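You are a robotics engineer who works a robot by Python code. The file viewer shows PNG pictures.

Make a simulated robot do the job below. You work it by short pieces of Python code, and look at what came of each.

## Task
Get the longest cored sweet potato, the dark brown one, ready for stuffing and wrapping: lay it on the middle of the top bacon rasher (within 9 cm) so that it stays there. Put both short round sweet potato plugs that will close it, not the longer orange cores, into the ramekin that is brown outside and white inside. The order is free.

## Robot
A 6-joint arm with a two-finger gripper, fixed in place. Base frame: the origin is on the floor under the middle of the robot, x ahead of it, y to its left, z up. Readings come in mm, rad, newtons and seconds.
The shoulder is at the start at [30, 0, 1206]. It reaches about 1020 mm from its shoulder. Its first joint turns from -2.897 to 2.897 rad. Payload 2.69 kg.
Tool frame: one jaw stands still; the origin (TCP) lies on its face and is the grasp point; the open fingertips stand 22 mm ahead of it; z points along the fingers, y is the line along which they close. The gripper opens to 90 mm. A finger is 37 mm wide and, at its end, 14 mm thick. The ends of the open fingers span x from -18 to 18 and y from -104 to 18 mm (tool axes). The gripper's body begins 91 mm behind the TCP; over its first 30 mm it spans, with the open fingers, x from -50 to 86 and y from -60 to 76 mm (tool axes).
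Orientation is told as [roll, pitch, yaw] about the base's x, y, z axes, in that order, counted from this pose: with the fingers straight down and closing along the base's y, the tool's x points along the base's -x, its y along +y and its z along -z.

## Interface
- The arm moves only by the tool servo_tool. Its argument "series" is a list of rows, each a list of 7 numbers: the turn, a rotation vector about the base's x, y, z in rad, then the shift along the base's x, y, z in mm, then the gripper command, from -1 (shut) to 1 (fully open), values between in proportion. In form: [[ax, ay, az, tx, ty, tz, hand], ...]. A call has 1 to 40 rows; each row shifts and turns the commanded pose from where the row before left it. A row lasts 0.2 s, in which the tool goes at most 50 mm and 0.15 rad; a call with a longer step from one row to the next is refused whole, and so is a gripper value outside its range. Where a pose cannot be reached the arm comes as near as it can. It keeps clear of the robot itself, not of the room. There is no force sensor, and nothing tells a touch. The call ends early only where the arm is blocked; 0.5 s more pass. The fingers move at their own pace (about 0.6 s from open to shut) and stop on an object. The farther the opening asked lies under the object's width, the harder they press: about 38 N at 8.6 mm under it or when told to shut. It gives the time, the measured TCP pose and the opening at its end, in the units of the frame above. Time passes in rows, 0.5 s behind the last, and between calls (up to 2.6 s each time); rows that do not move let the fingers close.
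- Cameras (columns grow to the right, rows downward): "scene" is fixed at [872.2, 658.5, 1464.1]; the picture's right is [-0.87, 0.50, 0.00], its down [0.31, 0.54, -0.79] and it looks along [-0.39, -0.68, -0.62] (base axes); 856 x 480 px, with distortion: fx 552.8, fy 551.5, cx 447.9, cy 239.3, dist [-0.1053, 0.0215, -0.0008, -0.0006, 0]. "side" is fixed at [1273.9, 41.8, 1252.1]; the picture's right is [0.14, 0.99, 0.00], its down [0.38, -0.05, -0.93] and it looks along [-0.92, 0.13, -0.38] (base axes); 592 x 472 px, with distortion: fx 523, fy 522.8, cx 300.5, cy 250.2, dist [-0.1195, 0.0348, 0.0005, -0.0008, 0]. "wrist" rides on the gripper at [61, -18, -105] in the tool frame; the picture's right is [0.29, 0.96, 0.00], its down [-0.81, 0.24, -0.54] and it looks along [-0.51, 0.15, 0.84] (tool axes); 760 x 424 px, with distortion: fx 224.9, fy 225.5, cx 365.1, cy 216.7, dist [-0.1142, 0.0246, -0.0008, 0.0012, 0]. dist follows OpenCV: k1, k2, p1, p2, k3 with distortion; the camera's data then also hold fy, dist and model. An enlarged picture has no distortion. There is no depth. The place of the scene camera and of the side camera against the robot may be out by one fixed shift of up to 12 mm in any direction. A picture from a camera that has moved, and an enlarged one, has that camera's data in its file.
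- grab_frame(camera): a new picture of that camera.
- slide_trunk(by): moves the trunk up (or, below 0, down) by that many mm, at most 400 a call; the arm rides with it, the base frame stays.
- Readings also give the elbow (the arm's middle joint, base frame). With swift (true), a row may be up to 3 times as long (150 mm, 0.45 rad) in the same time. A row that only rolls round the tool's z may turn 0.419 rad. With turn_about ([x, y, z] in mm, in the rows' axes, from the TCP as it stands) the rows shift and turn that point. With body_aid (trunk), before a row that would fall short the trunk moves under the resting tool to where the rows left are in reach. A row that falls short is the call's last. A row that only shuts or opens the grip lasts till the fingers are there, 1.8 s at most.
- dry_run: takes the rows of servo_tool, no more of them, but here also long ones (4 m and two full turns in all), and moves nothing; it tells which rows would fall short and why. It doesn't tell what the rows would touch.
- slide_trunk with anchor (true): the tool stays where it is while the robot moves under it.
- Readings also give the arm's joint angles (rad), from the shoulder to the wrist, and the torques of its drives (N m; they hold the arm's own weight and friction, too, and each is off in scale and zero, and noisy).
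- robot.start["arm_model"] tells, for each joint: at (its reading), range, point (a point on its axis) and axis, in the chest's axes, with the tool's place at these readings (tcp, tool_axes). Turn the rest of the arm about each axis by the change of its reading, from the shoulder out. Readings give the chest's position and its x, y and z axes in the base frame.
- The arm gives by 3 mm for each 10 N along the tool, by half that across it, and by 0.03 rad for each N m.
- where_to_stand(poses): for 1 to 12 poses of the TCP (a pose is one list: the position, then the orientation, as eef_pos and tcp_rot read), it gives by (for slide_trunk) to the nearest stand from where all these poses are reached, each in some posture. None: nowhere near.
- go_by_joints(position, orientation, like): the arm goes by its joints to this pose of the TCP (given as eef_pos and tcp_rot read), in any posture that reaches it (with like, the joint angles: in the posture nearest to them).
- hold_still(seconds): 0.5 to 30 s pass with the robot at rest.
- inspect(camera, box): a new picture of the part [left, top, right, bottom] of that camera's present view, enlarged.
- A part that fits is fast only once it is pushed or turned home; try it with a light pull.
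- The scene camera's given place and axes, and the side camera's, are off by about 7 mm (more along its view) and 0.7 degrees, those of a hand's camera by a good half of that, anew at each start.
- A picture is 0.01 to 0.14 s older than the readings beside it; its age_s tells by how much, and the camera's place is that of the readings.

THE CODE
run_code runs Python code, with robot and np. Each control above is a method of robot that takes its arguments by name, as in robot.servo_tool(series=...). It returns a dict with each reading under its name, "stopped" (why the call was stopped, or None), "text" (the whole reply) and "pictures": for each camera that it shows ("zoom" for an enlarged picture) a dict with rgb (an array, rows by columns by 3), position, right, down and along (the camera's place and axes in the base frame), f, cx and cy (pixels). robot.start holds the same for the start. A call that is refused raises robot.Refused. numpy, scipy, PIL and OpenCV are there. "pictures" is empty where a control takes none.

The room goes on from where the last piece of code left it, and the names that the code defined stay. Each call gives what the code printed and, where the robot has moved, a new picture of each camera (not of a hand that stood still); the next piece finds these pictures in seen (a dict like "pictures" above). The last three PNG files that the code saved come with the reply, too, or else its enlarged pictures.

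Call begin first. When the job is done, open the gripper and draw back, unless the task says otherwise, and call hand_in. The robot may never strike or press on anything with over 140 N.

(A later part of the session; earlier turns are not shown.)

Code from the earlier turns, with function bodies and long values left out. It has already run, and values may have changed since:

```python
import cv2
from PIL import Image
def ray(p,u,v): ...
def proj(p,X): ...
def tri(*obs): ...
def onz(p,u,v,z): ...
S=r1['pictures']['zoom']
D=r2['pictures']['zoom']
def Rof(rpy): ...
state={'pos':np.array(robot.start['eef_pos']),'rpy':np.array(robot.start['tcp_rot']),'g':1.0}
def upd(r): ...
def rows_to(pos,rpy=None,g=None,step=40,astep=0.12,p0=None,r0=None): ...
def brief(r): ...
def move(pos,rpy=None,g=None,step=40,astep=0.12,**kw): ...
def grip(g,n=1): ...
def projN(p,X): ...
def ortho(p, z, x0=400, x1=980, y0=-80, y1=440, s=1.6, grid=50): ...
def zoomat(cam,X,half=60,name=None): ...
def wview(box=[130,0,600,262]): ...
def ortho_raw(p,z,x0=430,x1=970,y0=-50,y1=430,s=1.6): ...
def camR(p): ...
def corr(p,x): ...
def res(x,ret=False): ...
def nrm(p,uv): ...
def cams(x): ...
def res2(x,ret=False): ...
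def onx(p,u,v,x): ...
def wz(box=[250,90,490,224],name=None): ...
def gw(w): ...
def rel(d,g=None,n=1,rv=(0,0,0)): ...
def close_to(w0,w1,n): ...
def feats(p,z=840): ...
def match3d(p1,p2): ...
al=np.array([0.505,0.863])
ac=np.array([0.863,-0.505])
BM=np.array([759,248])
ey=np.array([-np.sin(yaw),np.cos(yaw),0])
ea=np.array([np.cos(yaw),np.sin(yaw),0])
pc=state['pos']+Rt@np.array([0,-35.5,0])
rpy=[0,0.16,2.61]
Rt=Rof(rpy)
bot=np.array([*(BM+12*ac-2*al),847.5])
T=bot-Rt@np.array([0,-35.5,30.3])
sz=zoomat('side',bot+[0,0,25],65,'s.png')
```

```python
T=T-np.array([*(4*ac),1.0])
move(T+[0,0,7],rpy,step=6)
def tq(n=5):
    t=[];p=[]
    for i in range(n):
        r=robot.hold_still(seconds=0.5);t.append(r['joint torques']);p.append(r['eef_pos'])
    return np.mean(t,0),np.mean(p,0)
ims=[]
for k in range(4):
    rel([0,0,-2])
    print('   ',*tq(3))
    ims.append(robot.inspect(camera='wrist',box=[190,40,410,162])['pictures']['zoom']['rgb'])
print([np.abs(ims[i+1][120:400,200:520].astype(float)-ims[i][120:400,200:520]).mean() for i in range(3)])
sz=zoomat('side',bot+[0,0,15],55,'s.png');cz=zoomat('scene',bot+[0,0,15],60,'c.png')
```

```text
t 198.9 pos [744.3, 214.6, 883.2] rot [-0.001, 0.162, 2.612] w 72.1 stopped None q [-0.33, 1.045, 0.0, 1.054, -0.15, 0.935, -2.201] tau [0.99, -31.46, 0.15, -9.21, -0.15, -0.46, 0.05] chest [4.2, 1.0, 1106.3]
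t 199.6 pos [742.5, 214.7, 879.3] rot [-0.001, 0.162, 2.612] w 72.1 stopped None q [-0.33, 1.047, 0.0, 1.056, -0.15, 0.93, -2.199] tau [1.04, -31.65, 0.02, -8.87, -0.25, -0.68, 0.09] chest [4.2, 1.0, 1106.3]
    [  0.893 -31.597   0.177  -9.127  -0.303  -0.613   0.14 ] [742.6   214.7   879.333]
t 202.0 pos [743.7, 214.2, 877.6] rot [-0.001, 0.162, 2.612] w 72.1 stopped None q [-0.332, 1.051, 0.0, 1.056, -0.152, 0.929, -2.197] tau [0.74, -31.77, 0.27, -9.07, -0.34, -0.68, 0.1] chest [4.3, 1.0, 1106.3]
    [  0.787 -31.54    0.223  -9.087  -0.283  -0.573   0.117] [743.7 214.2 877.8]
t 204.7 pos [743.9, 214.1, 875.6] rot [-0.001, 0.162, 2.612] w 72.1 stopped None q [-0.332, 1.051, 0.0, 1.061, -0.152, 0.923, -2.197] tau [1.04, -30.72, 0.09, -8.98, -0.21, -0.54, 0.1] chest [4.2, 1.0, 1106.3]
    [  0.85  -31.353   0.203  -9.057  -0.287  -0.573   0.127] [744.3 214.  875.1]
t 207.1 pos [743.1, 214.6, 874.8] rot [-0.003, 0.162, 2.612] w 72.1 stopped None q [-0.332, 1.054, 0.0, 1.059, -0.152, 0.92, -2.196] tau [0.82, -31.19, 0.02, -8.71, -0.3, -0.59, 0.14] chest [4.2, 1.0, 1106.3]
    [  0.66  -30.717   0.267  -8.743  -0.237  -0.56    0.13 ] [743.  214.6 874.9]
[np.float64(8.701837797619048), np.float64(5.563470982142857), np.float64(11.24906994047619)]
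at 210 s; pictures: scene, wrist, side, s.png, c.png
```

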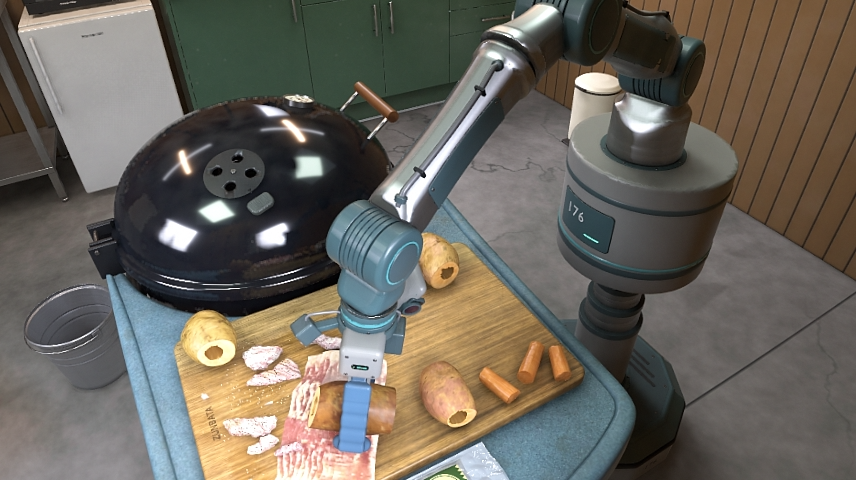

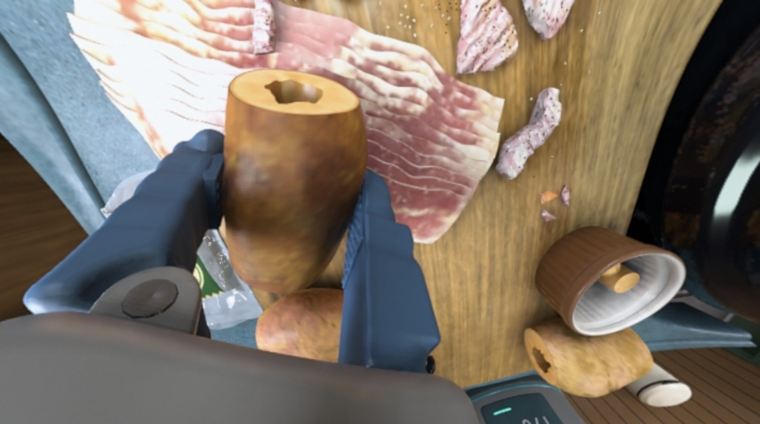

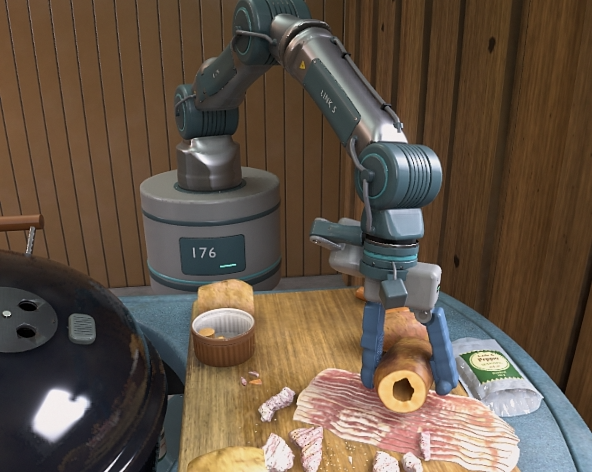

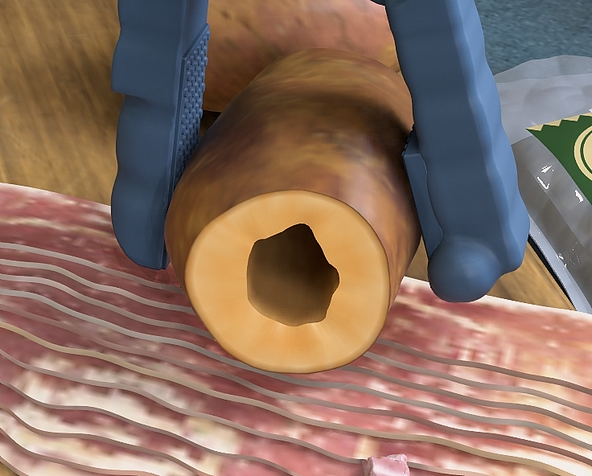

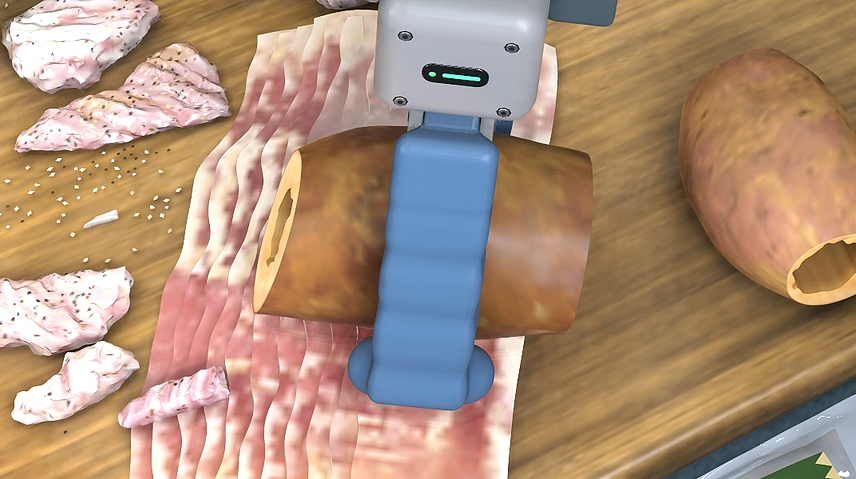

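```python
rel([0,0,-1.2]);print('   ',*tq(3))
close_to(62,78,8)
robot.hold_still(seconds=1.0)
sz=zoomat('side',bot+[0,0,15],55,'s.png');cz=zoomat('scene',bot+[0,0,15],60,'c.png')
```

```text
t 213.0 pos [743.5, 214.6, 874.3] rot [-0.003, 0.162, 2.612] w 72.1 stopped None q [-0.332, 1.056, 0.0, 1.056, -0.152, 0.92, -2.197] tau [0.97, -30.27, 0.22, -8.4, -0.19, -0.78, 0.08] chest [3.9, 0.9, 1106.3]
    [  1.047 -29.867   0.107  -8.423  -0.3    -0.697   0.143] [743.  214.4 874.3]
t 217.2 pos [742.8, 215.1, 871.8] rot [-0.001, 0.162, 2.607] w 78.6 stopped None q [-0.333, 1.061, 0.0, 1.052, -0.155, 0.925, -2.187] tau [0.5, -29.87, 0.15, -8.16, -0.33, -0.39, 0.16] chest [3.9, 0.9, 1106.3]
at 219 s; pictures: scene, wrist, side, s.png, c.png
```

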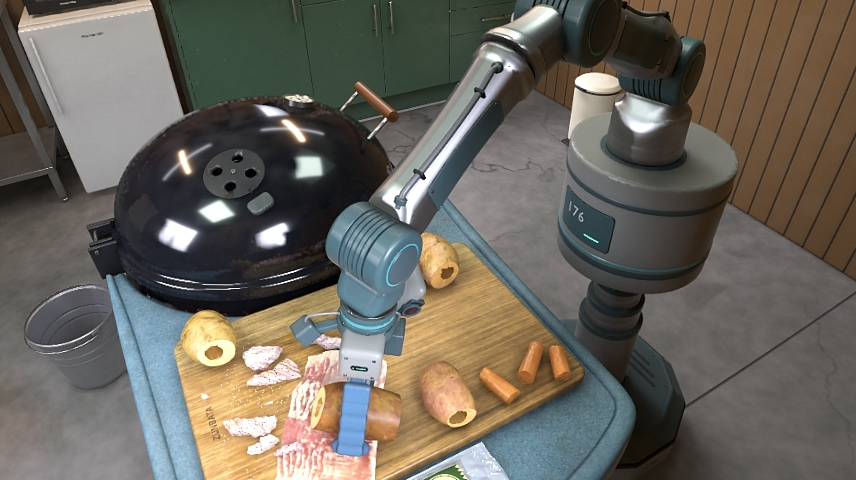

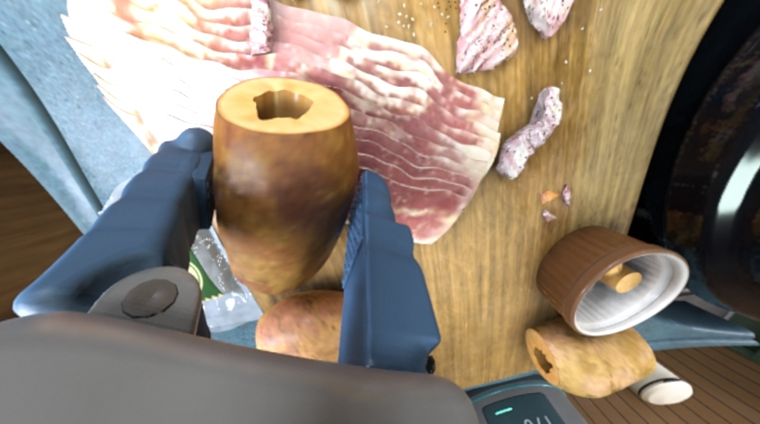

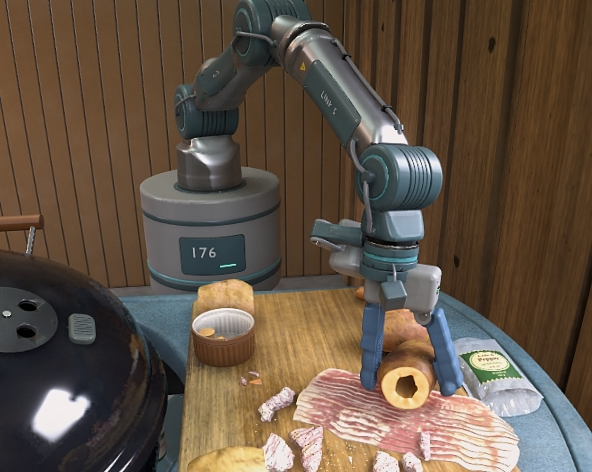

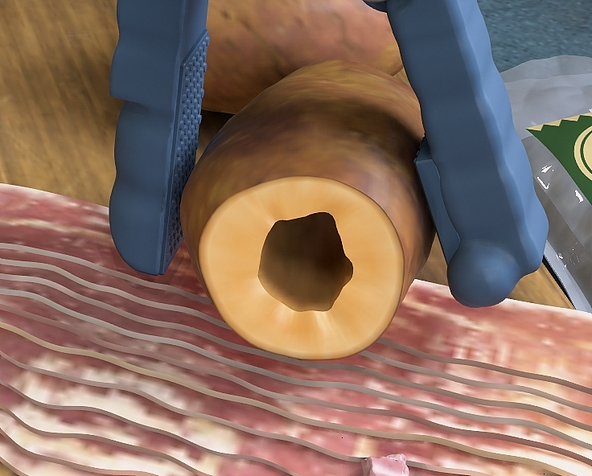

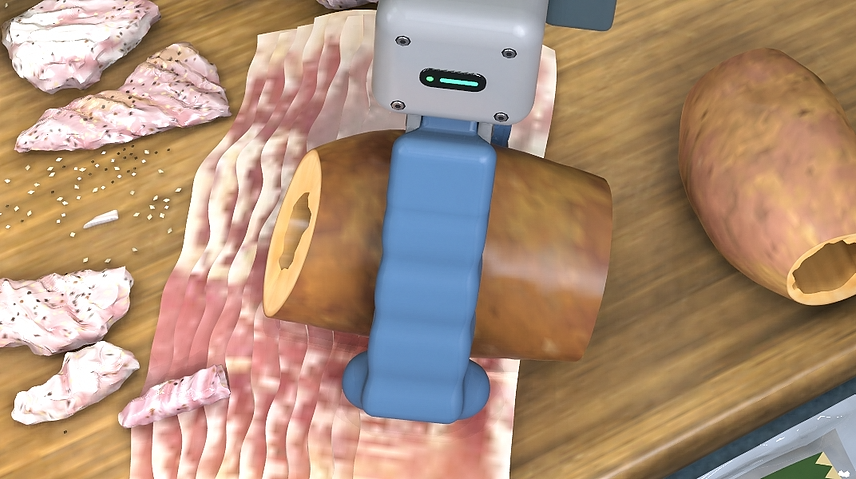

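```python
close_to(78,84,2)
robot.hold_still(seconds=1.5)
a=zoomat('side',bot+[0,0,15],55)['rgb']
close_to(84,90,2)
robot.hold_still(seconds=1.5)
b=zoomat('side',bot+[0,0,15],55)['rgb']
Image.fromarray(np.hstack([a,b])).save('s.png');cz=zoomat('scene',bot+[0,0,15],60,'c.png')
```

```text
t 222.4 pos [741.9, 214.7, 872.3] rot [-0.009, 0.162, 2.606] w 84.6 stopped None q [-0.33, 1.056, 0.0, 1.061, -0.15, 0.915, -2.19] tau [0.98, -29.05, 0.14, -8.29, -0.3, -0.4, 0.1] chest [3.9, 0.9, 1106.3]
t 225.2 pos [742.3, 214.5, 872.1] rot [-0.006, 0.161, 2.607] w 90.2 stopped None q [-0.33, 1.058, 0.0, 1.056, -0.15, 0.92, -2.19] tau [0.98, -28.71, -0.02, -7.72, -0.17, -0.35, 0.08] chest [3.9, 0.9, 1106.3]
at 228 s; pictures: scene, wrist, side, s.png, c.png
```

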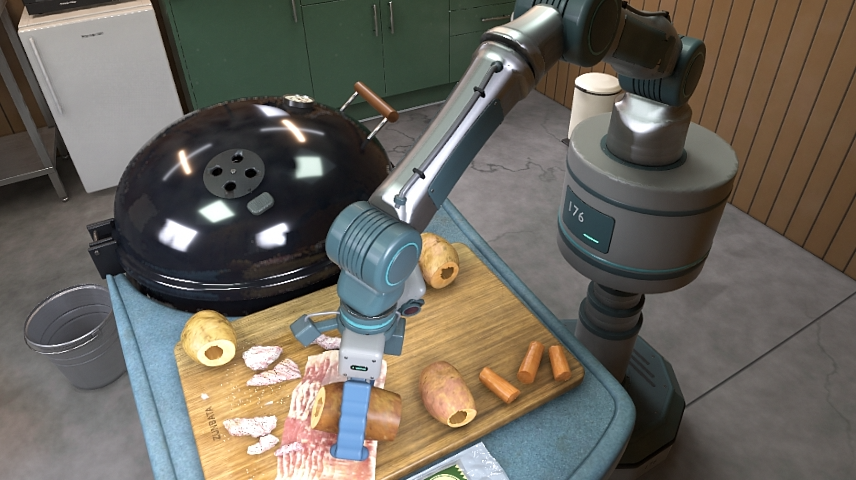

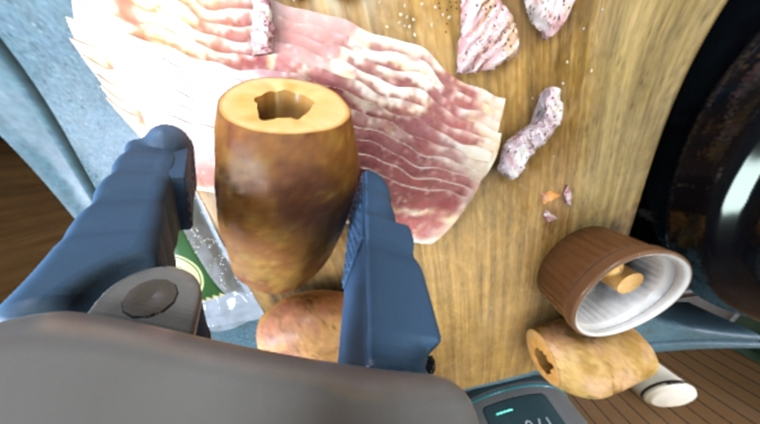

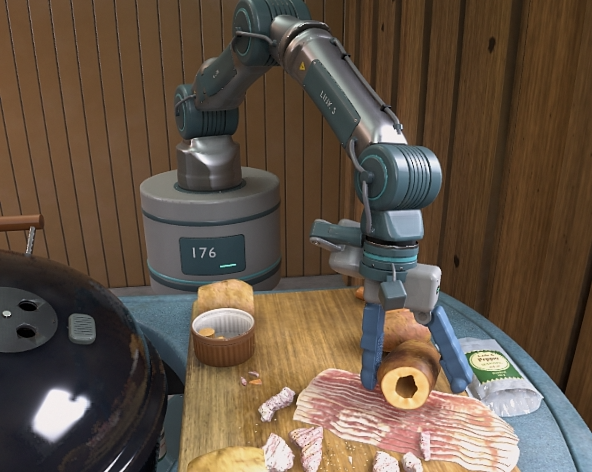

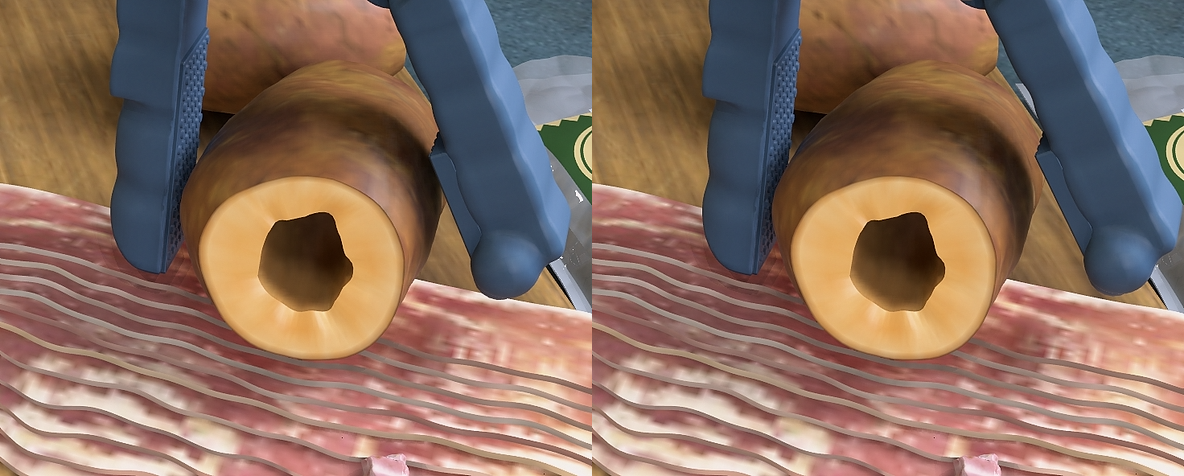

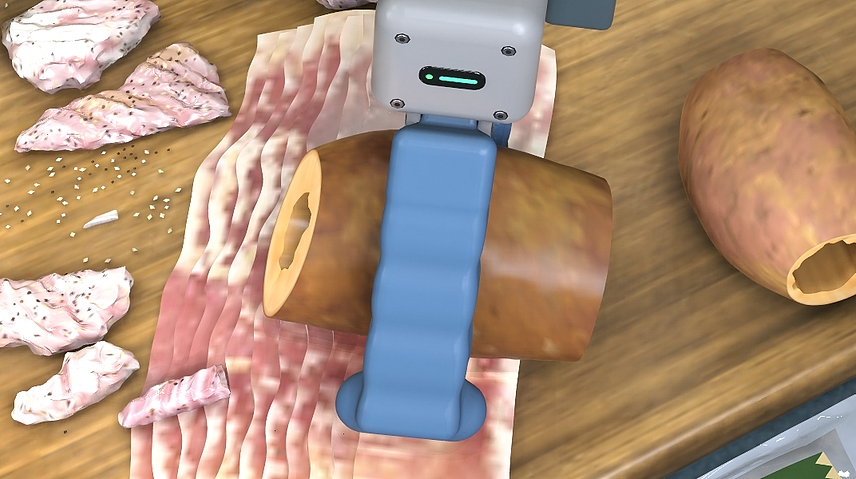

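```python
Rt=Rof(state['rpy'])
rel(Rt[:,1]*2.5+np.array([0,0,2]))
rel(-Rt[:,2]*75,n=7)
rel([-20,0,50],n=2)
robot.hold_still(seconds=1)
f1=wz([130,0,600,262],'w.png')
move([620,150,1090],[0,0,1.2],step=30)
move([560,150,1110],[0,0,0.0],step=30)
a=zoomat('scene',bot+[0,0,15],60)
robot.hold_still(seconds=10)
b=zoomat('scene',bot+[0,0,15],60)
print('change over 10 s',np.abs(cv2.GaussianBlur(a['rgb'],(5,5),0).astype(float)-cv2.GaussianBlur(b['rgb'],(5,5),0)).mean())
Sf=robot.inspect(camera='scene',box=[160,210,600,480])['pictures']['zoom']
Df=robot.inspect(camera='side',box=[170,250,560,472])['pictures']['zoom']
Image.fromarray(np.vstack([np.hstack([S['rgb'][:476],D['rgb']]),np.hstack([Sf['rgb'][:476],Df['rgb']])])).save('cmp.png')
Image.fromarray(np.hstack([b['rgb'][:476],zoomat('side',bot+[0,0,15],65)['rgb']])).save('c.png')
```

```text
t 230.9 pos [741.2, 212.9, 875.4] rot [-0.006, 0.163, 2.605] w 90.2 stopped None q [-0.328, 1.047, 0.0, 1.07, -0.15, 0.915, -2.192] tau [1.11, -28.75, 0.37, -8.22, -0.16, -0.35, 0.07] chest [3.7, 0.8, 1106.3]
t 232.9 pos [731.1, 217.3, 948.9] rot [-0.008, 0.161, 2.606] w 90.2 stopped None q [-0.34, 0.932, 0.0, 1.094, -0.143, 1.007, -2.196] tau [0.81, -28.66, 0.2, -8.3, -0.31, -0.39, 0.13] chest [3.8, 0.9, 1106.3]
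t 233.9 pos [712.1, 218.3, 1000.1] rot [-0.008, 0.161, 2.606] w 90.2 stopped None q [-0.349, 0.831, 0.0, 1.148, -0.14, 1.054, -2.194] tau [1.21, -27.73, 0.14, -8.14, -0.19, -0.32, 0.06] chest [3.8, 0.9, 1106.3]
t 238.3 pos [618.2, 148.7, 1088.9] rot [0.001, 0.003, 1.205] w 90.2 stopped None q [-0.248, 0.536, 0.0, 1.422, 0.0, 1.18, -0.956] tau [0.36, -21.59, 0.04, -8.81, -0.2, -0.21, 0.08] chest [4.0, -0.2, 1106.2]
t 240.9 pos [559.9, 151.0, 1110.1] rot [-0.003, -0.002, -0.006] w 90.2 stopped None q [-0.276, 0.387, 0.0, 1.606, -0.002, 1.145, 0.284] tau [0.58, -18.88, 0.14, -8.36, -0.25, -0.19, 0.09] chest [3.5, -0.1, 1106.2]
change over 10 s 0.4283903706449704
at 253 s; pictures: scene, wrist, side, w.png, cmp.png, c.png
```

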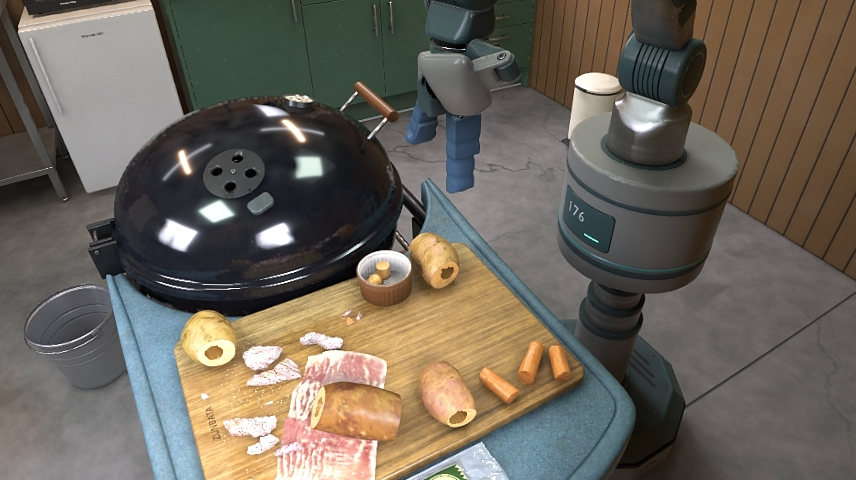

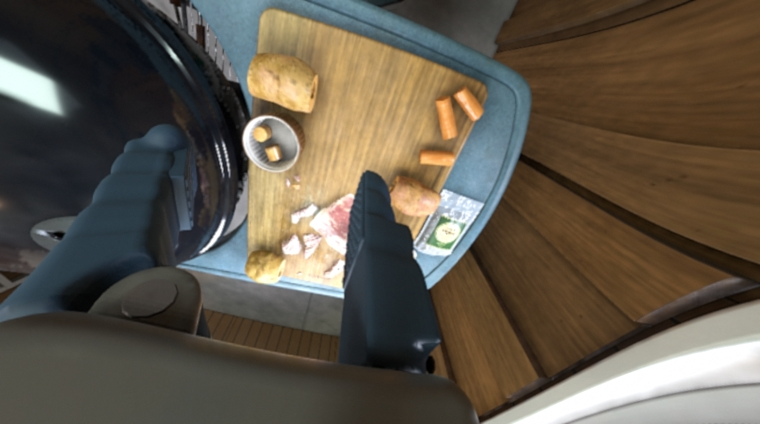

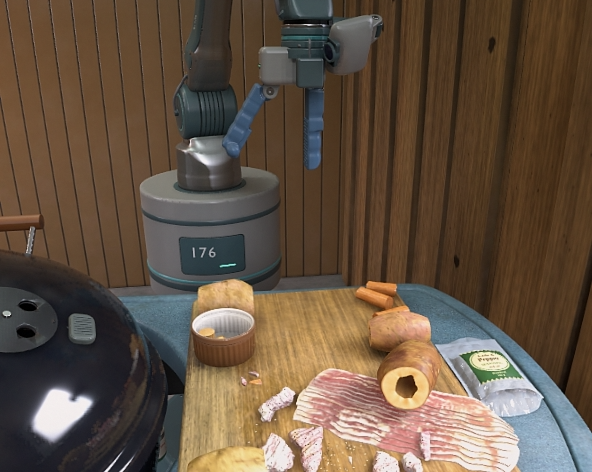

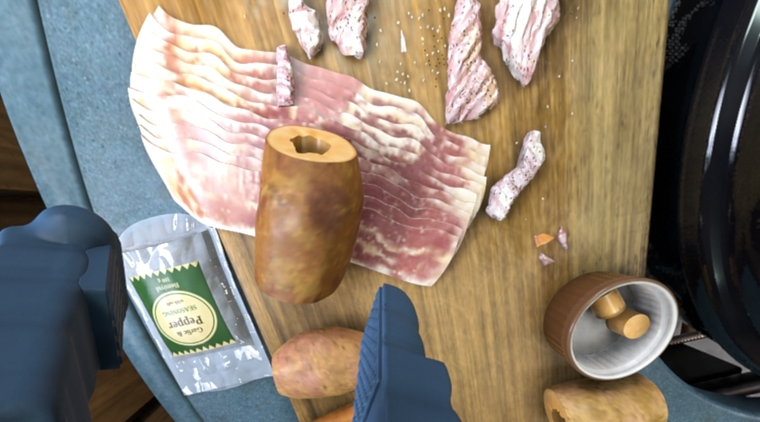

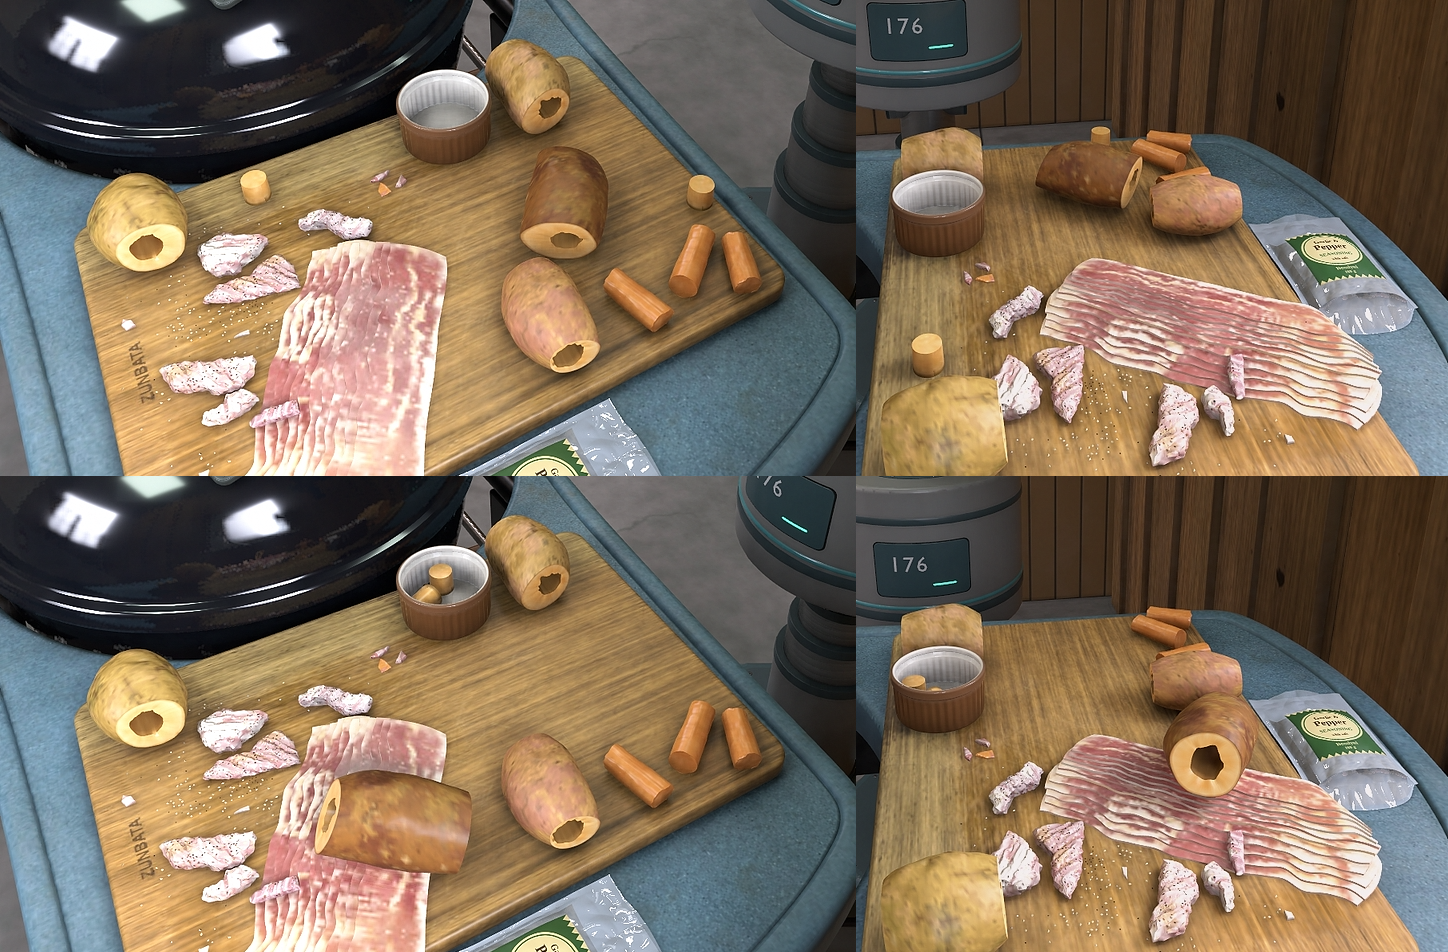

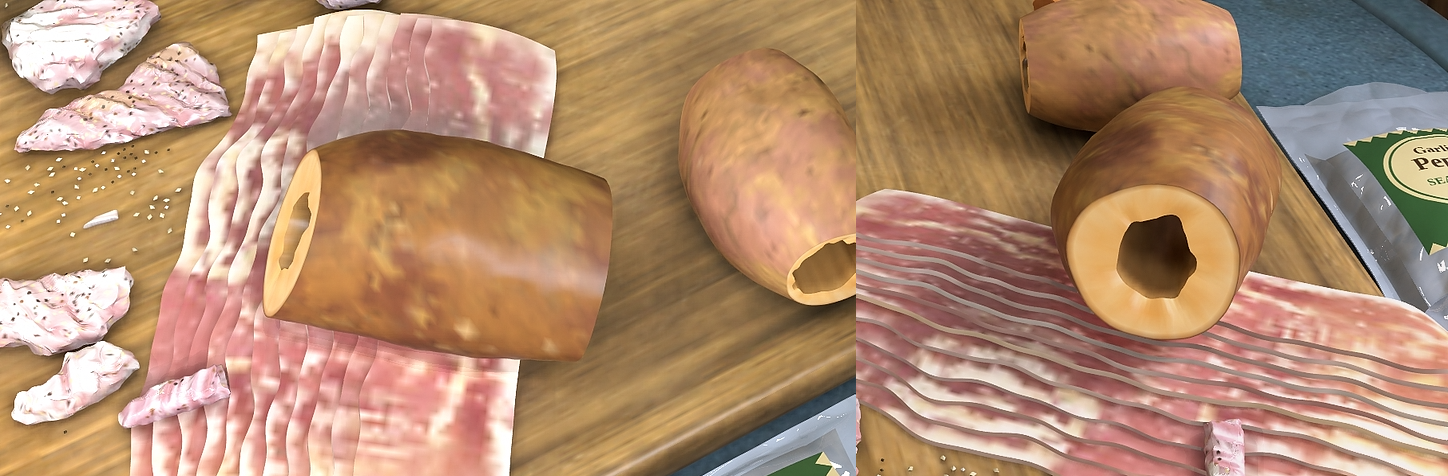

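```python
c=onz(f1,308,216,876);print('potato centre',c,'off the rasher middle by',np.linalg.norm(c[:2]-BM))
c2,e=tri((Sf,394,822-476),(Df,1210-856,743-476));print(c2,e,np.linalg.norm(c2[:2]-BM))
```

```text
potato centre [764.635 244.702 876.   ] off the rasher middle by 6.528991073937503
[768.461 247.825 869.96 ] [2.5, 2.5] 9.462776331605577
at 253 s; pictures: none, as the robot has not moved
```

Request:
hand_in()

```text
Handed in.
```

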